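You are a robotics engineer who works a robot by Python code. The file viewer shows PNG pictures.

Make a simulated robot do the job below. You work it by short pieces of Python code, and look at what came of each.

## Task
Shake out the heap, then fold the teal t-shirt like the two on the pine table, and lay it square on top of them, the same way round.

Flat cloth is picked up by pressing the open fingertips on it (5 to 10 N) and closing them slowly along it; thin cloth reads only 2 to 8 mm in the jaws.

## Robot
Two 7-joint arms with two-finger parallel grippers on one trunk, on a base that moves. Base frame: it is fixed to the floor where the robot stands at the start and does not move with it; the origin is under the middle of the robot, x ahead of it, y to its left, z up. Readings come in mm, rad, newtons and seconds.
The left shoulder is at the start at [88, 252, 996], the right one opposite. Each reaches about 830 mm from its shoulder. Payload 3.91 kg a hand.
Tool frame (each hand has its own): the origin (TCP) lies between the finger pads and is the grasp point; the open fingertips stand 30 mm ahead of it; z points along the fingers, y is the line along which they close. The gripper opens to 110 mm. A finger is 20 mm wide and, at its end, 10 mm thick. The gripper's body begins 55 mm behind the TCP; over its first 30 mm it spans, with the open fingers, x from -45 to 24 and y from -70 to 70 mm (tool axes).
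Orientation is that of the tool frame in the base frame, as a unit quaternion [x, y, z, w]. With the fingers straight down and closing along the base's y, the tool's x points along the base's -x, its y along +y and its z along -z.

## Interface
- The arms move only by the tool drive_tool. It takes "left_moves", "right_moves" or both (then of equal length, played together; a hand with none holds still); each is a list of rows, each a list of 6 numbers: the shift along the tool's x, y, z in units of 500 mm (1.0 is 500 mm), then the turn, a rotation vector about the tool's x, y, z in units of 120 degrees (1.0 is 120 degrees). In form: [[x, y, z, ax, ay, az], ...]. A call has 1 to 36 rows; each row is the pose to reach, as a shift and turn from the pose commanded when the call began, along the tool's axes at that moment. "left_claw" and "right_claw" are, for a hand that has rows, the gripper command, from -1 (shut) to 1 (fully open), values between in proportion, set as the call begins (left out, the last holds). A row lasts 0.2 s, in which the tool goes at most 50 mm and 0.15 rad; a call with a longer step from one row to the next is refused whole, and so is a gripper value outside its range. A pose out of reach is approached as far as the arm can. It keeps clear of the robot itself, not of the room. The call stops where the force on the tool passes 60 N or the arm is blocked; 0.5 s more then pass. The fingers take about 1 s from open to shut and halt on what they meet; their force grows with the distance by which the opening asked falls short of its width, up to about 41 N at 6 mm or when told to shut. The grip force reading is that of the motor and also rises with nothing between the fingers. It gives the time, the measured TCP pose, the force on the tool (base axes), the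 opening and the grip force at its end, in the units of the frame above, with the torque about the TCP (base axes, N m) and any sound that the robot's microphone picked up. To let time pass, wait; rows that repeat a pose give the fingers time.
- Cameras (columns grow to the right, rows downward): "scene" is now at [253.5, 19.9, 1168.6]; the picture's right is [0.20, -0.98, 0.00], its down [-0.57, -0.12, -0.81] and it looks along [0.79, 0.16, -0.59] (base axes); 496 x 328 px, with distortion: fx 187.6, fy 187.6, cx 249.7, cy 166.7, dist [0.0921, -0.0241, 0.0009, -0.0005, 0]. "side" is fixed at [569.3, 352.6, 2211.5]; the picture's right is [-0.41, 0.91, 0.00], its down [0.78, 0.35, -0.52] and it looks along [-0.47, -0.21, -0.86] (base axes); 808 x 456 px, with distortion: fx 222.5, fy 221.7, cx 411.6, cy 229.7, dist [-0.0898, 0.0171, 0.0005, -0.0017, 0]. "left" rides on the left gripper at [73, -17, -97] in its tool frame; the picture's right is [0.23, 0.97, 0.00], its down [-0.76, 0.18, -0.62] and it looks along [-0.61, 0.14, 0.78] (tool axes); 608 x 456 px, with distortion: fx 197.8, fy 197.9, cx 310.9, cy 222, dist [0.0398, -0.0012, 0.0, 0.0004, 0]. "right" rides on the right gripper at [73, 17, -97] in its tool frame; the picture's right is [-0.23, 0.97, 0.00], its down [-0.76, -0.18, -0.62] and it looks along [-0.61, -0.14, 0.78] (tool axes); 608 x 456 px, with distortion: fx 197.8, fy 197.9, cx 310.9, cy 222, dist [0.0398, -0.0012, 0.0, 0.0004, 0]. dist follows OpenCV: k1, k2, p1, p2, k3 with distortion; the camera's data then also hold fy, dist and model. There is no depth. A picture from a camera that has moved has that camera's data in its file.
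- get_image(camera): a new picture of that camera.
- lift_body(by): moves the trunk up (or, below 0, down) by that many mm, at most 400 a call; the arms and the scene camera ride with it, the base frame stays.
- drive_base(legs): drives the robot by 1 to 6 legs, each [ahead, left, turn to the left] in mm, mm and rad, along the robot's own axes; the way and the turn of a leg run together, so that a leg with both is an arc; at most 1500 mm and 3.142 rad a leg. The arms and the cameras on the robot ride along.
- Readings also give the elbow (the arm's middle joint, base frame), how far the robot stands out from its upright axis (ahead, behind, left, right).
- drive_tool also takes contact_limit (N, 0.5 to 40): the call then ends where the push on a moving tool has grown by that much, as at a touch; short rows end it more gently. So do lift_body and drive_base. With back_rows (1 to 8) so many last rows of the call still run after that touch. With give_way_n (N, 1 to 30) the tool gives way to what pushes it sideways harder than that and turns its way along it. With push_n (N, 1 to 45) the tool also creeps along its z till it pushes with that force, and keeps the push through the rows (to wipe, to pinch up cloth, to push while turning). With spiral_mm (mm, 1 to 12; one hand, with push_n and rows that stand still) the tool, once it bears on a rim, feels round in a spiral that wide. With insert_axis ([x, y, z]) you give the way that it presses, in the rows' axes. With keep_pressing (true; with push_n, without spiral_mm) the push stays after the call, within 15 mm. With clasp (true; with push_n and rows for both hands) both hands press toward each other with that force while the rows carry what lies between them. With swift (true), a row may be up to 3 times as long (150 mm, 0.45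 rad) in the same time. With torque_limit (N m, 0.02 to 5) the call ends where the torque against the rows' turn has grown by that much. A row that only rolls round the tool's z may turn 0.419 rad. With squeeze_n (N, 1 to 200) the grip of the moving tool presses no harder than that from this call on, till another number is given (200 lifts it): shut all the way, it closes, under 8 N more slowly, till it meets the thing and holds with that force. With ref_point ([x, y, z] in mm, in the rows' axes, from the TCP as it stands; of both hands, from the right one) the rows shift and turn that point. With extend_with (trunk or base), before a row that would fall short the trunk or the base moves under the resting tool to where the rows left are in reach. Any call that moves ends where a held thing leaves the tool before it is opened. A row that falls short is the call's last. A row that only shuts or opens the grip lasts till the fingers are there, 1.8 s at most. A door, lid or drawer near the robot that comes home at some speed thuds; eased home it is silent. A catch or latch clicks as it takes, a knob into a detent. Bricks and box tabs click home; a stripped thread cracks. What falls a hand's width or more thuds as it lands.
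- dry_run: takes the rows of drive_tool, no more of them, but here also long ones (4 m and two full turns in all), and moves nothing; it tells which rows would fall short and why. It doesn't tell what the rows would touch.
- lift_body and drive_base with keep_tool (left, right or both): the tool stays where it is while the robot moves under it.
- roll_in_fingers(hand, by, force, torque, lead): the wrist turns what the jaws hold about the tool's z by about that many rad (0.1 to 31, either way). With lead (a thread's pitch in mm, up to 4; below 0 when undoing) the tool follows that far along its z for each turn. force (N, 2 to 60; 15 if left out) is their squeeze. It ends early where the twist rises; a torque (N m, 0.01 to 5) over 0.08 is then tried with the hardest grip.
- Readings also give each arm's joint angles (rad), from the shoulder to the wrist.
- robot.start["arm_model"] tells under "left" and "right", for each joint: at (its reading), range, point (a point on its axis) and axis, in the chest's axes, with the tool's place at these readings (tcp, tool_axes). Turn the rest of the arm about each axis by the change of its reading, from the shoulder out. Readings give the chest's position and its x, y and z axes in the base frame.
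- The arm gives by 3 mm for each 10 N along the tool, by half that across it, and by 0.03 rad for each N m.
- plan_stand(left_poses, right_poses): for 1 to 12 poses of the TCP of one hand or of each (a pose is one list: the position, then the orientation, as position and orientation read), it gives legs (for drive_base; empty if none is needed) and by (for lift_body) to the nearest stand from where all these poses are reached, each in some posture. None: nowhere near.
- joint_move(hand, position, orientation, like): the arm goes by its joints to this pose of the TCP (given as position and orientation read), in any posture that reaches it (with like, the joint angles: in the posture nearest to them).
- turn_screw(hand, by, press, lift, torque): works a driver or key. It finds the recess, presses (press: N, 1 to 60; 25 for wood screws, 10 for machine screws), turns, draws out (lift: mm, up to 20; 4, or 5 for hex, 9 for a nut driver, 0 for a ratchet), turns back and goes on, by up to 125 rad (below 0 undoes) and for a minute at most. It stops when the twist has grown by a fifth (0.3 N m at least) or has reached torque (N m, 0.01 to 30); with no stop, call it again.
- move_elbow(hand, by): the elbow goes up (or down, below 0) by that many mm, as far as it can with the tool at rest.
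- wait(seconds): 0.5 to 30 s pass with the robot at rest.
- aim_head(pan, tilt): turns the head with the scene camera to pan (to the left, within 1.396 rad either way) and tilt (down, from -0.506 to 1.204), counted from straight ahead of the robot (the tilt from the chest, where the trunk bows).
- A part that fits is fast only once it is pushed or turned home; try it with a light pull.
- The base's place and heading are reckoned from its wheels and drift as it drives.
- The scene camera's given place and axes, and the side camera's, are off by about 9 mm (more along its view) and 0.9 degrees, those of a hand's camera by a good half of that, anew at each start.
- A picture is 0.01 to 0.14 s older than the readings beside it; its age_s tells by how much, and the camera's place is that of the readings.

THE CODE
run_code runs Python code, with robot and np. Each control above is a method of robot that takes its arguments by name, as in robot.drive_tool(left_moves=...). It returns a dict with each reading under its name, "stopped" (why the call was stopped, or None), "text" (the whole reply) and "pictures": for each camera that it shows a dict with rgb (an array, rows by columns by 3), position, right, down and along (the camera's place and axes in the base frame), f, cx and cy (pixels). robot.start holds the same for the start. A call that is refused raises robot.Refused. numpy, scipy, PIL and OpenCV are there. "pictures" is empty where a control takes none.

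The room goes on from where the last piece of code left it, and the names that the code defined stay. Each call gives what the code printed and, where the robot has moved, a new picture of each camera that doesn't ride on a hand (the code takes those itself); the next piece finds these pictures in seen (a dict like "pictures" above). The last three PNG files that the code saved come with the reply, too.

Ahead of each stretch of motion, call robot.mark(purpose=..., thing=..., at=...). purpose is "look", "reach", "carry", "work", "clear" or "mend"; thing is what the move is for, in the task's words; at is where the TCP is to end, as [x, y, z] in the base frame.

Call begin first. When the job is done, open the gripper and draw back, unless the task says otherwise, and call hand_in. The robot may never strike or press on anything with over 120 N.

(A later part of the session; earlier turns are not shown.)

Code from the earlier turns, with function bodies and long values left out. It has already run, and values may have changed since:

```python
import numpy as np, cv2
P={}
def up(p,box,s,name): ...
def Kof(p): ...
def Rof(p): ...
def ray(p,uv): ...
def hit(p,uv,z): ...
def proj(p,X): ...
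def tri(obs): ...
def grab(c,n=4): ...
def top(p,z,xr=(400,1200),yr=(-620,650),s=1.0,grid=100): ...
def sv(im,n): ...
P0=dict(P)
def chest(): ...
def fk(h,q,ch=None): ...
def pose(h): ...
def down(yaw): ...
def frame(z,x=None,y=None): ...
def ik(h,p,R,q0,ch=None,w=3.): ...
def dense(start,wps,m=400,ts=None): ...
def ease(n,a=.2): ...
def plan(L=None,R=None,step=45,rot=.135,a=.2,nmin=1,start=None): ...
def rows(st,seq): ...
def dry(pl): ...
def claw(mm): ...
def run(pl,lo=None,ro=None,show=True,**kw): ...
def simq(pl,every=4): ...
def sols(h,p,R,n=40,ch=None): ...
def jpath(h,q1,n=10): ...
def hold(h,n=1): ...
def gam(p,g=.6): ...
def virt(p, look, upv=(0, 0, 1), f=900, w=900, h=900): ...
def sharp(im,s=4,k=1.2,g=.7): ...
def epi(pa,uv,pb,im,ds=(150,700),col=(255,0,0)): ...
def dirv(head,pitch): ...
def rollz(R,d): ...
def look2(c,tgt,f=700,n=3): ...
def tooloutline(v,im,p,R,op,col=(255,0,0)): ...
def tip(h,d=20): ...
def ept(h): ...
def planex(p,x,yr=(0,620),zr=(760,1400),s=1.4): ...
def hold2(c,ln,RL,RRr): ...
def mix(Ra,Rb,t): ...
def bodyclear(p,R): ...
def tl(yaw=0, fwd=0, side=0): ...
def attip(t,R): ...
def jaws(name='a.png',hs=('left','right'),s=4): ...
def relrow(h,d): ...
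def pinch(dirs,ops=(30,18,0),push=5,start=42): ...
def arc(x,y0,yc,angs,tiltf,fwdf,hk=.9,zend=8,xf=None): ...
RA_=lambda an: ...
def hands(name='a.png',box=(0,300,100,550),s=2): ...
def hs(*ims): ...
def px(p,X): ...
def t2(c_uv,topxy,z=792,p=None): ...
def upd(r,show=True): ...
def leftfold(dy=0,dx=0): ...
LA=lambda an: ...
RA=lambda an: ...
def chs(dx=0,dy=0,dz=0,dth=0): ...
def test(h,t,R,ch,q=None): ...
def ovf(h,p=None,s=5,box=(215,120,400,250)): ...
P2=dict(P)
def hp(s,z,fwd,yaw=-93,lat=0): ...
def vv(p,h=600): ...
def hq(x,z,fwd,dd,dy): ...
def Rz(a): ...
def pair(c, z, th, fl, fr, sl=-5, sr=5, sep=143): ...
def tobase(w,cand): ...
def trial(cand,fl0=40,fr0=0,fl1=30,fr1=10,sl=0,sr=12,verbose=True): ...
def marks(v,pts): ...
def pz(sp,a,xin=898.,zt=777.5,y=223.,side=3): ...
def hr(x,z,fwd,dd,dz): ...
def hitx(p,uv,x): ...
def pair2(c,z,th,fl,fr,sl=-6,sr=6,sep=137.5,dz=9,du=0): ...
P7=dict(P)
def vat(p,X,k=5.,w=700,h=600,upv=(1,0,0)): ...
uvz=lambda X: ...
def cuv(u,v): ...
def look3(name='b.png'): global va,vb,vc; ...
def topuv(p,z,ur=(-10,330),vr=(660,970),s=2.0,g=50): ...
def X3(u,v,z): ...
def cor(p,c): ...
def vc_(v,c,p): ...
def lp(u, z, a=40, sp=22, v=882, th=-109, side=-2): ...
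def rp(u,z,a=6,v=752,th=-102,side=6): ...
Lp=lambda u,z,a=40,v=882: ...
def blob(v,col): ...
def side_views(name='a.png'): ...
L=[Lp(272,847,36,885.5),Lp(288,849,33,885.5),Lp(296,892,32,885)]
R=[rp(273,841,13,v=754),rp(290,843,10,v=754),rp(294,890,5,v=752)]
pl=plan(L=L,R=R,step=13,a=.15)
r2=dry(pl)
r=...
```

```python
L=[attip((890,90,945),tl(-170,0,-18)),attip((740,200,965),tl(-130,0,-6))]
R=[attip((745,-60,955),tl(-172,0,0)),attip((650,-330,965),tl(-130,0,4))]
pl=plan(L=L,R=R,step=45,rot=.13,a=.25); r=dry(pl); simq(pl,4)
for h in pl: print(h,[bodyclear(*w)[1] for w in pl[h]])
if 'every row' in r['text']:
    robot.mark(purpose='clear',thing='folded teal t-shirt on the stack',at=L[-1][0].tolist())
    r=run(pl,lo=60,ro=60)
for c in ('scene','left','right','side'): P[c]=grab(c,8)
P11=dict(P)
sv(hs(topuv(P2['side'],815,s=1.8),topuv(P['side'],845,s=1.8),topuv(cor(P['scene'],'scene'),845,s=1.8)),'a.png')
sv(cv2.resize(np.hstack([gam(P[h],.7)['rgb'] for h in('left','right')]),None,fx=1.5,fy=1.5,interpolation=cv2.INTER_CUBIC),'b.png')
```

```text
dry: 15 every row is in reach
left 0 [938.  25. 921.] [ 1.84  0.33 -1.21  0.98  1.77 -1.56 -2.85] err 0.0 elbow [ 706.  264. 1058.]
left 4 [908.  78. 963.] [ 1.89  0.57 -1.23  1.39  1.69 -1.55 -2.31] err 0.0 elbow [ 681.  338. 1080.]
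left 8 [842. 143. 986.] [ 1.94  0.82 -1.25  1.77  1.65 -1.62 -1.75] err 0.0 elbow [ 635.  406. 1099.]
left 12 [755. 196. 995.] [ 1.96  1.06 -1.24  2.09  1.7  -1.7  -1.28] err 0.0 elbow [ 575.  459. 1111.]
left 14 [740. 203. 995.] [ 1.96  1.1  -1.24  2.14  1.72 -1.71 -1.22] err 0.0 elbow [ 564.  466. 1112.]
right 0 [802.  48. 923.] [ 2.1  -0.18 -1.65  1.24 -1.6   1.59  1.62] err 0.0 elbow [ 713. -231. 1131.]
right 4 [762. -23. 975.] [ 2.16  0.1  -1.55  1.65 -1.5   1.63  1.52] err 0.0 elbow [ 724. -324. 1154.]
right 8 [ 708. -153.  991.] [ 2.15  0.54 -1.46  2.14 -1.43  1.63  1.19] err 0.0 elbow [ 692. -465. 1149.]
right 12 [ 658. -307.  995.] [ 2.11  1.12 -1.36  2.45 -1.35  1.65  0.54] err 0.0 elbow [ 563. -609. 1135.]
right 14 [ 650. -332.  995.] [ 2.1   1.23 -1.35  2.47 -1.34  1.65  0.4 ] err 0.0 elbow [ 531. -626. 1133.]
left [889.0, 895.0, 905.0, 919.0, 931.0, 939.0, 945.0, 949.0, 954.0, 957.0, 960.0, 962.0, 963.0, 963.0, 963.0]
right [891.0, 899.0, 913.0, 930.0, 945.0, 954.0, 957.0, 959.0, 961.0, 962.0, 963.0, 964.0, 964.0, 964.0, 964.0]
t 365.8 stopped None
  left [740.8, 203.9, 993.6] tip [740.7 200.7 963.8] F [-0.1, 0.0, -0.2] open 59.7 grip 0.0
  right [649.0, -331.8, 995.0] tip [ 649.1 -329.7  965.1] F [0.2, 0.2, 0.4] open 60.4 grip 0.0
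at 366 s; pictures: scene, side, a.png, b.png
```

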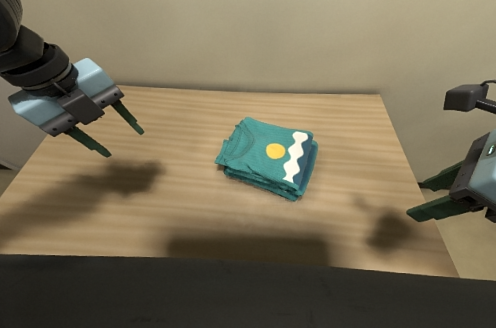

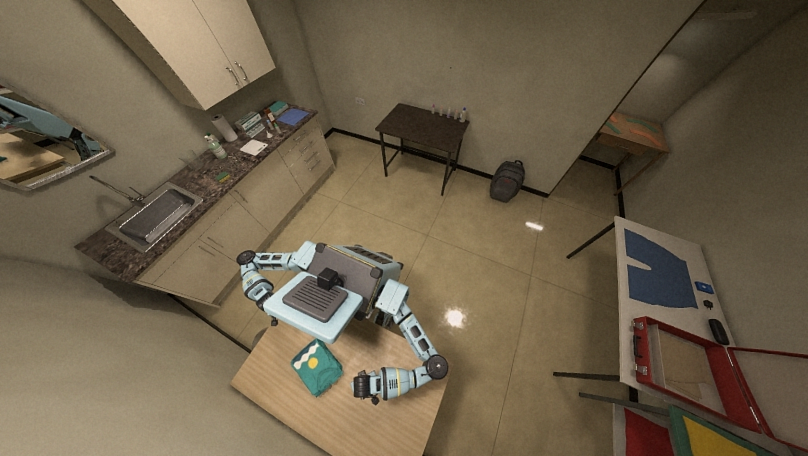

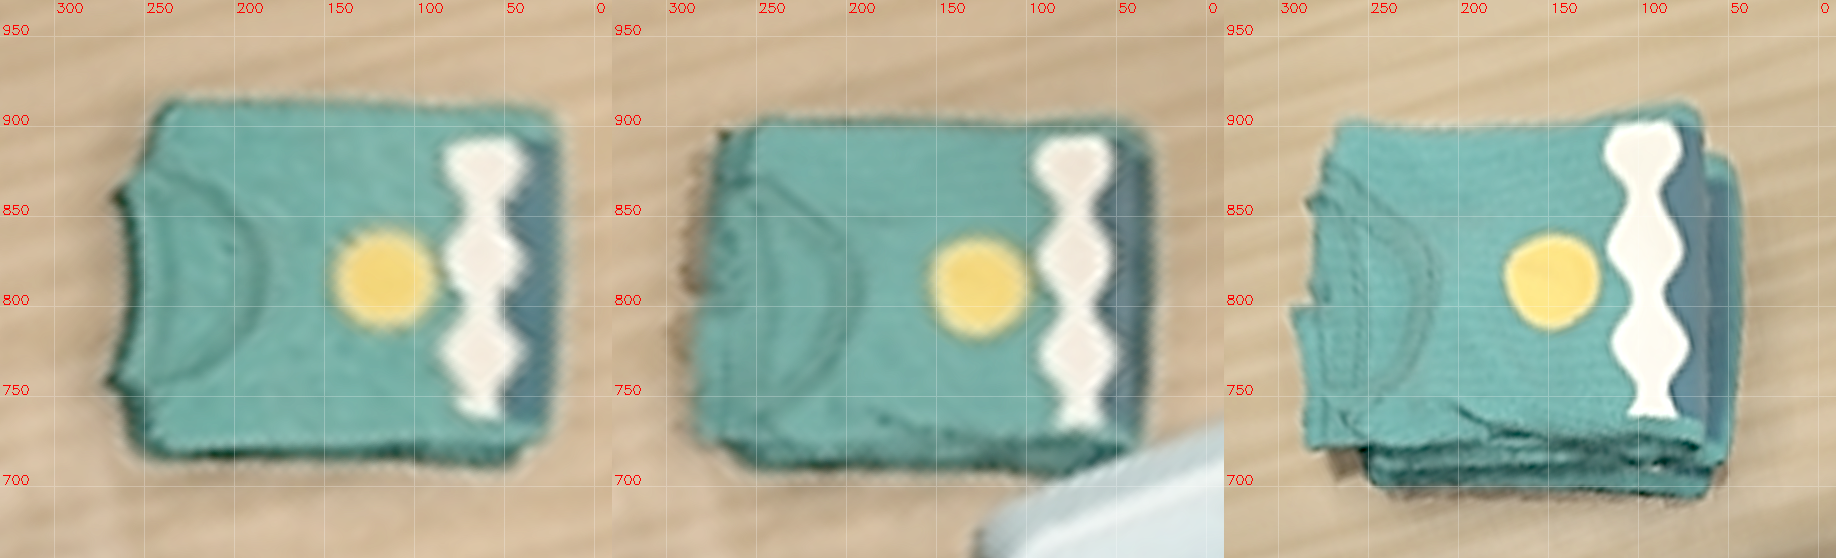

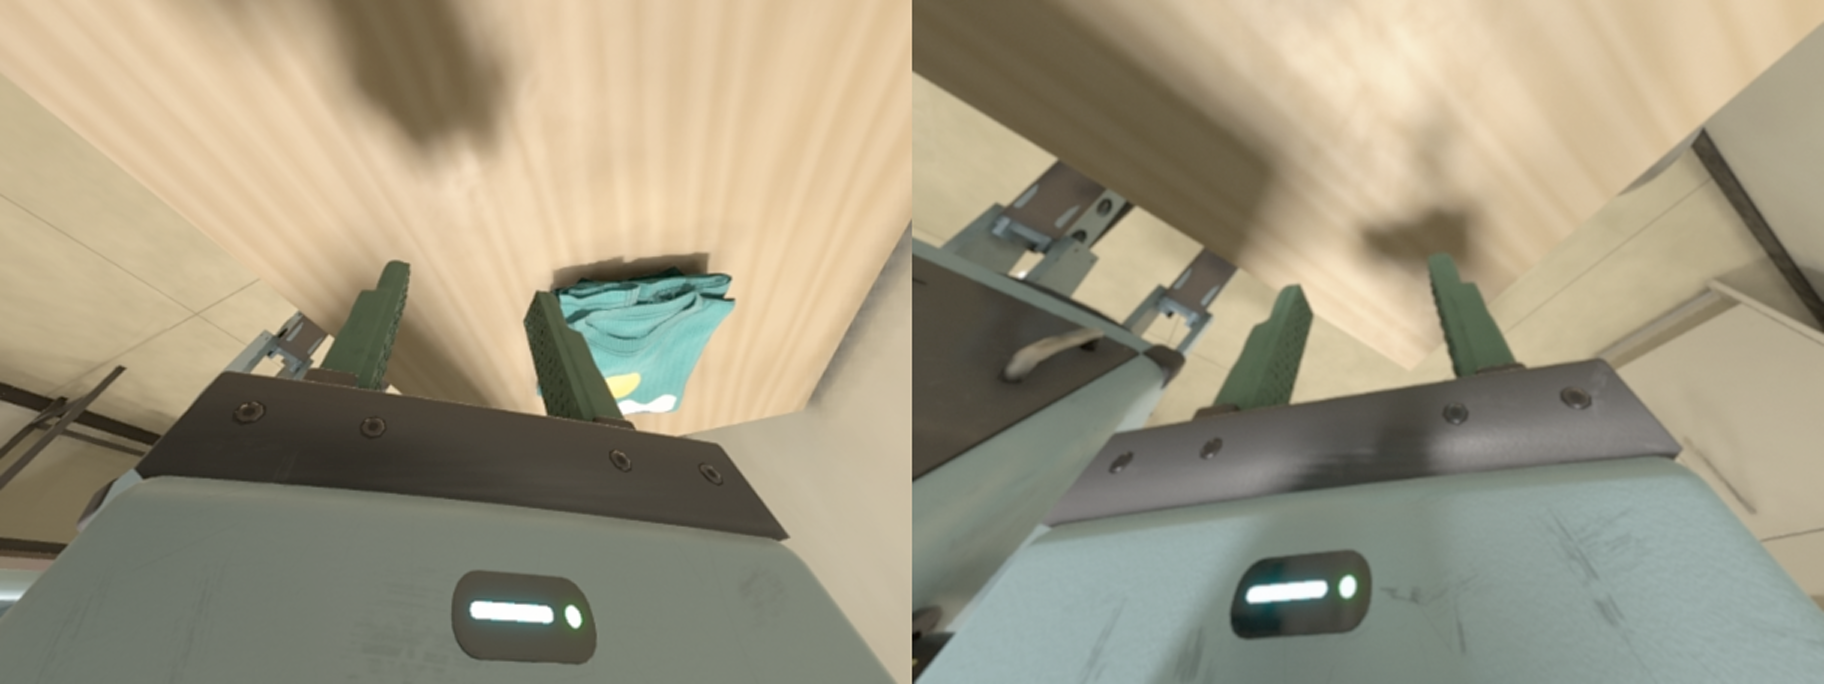

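```python
r=upd(robot.wait(seconds=2))
A1=grab('scene',8); A2=grab('side',8)
print('change while resting',np.abs(A1['rgb'].astype(int)-P11['scene']['rgb'].astype(int))[110:205,205:325].max(2).mean().round(2))
sv(hs(topuv(P7['scene'],790,(-20,320),(640,990),1.8),topuv(A1,790,(-20,320),(640,990),1.8)),'a.png')
v=vat(A1,X3(160,810,825),3.0,900,700,(0,0,1)); v2_=vat(P11['left'],X3(240,815,820),3.6,900,700,(0,0,1))
sv(hs(sharp(v['rgb'],7,.8,.7),sharp(v2_['rgb'],7,.8,.7)),'b.png')
sv(np.vstack([P0['side']['rgb'],A2['rgb']]),'c.png')
```

```text
t 367.8 stopped None
  left [740.9, 203.6, 994.1] tip [740.8 200.4 964.3] F [0.3, 0.0, -0.1] open 59.7 grip 0.0
  right [649.1, -331.7, 995.1] tip [ 649.1 -329.6  965.2] F [0.1, 0.2, 0.4] open 60.4 grip 0.0
change while resting 0.78
at 368 s; pictures: scene, side, a.png, b.png, c.png
```

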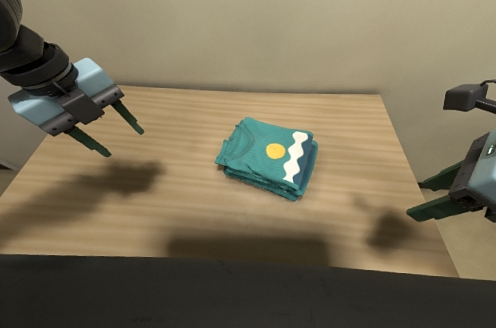

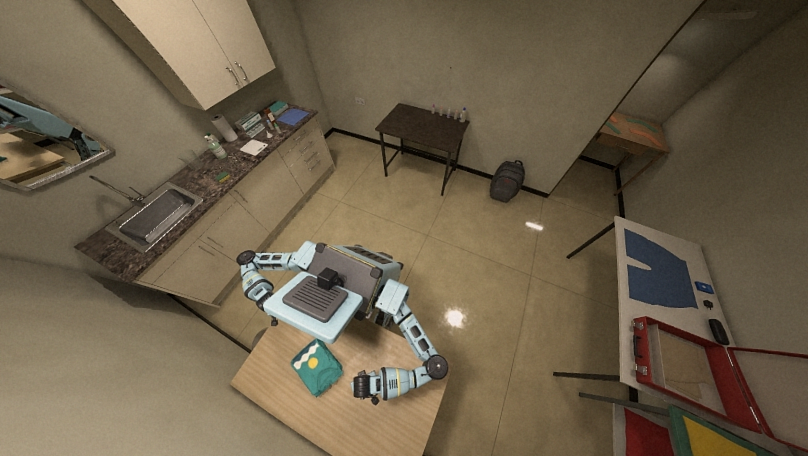

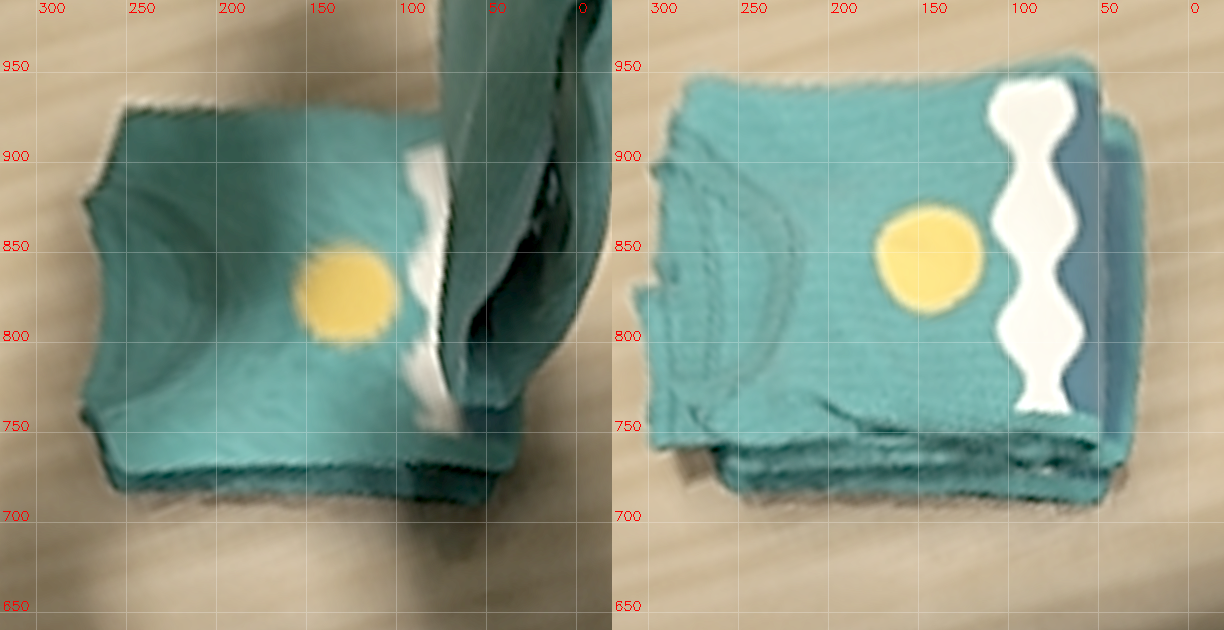

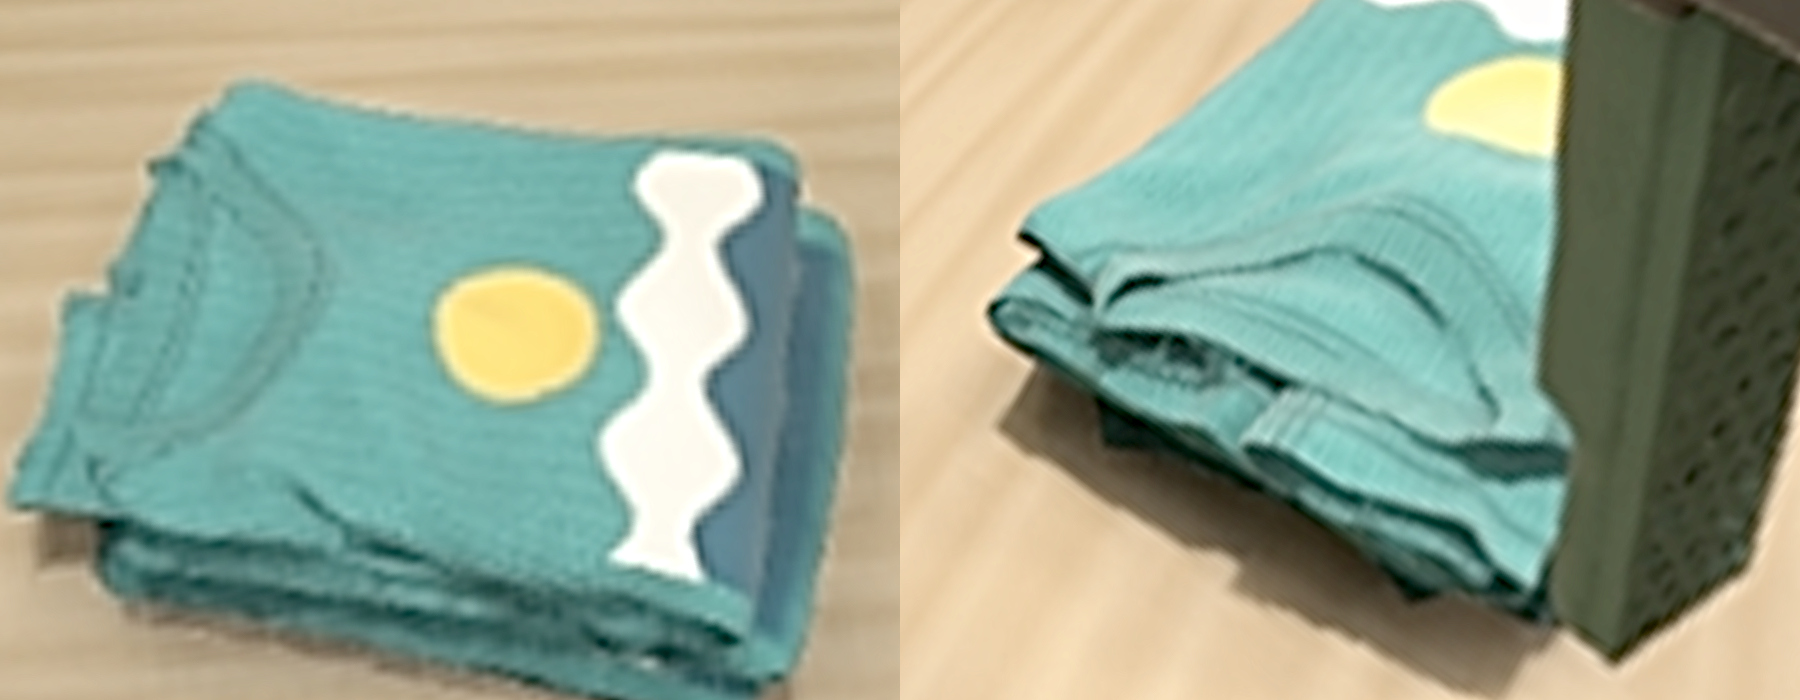

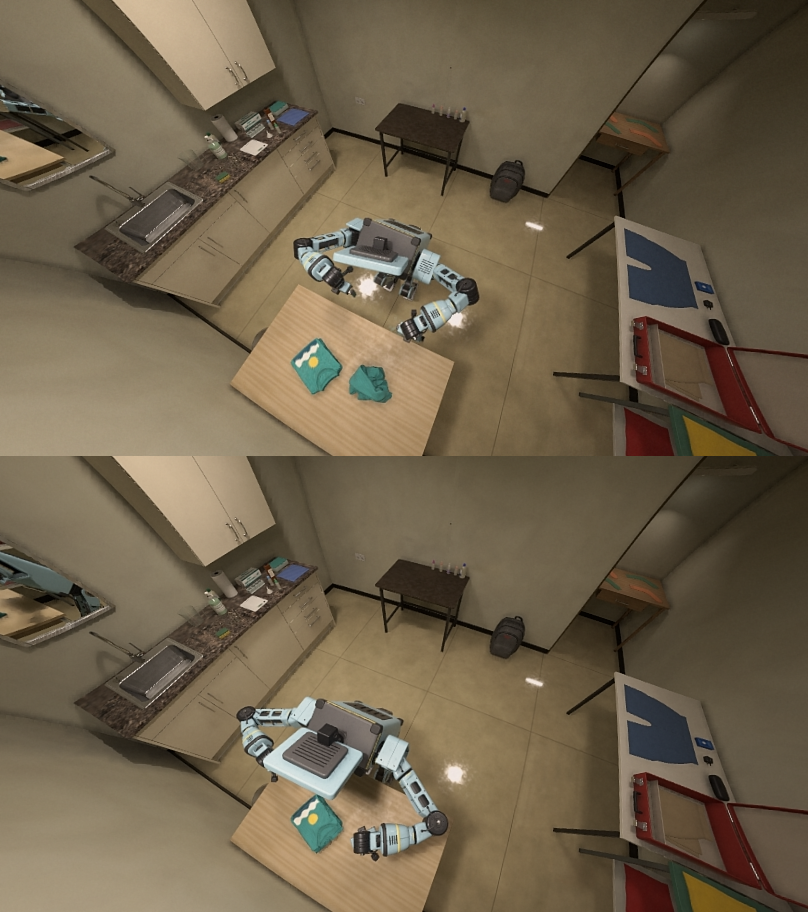

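Request:
hand_in()

```text
Handed in.
```

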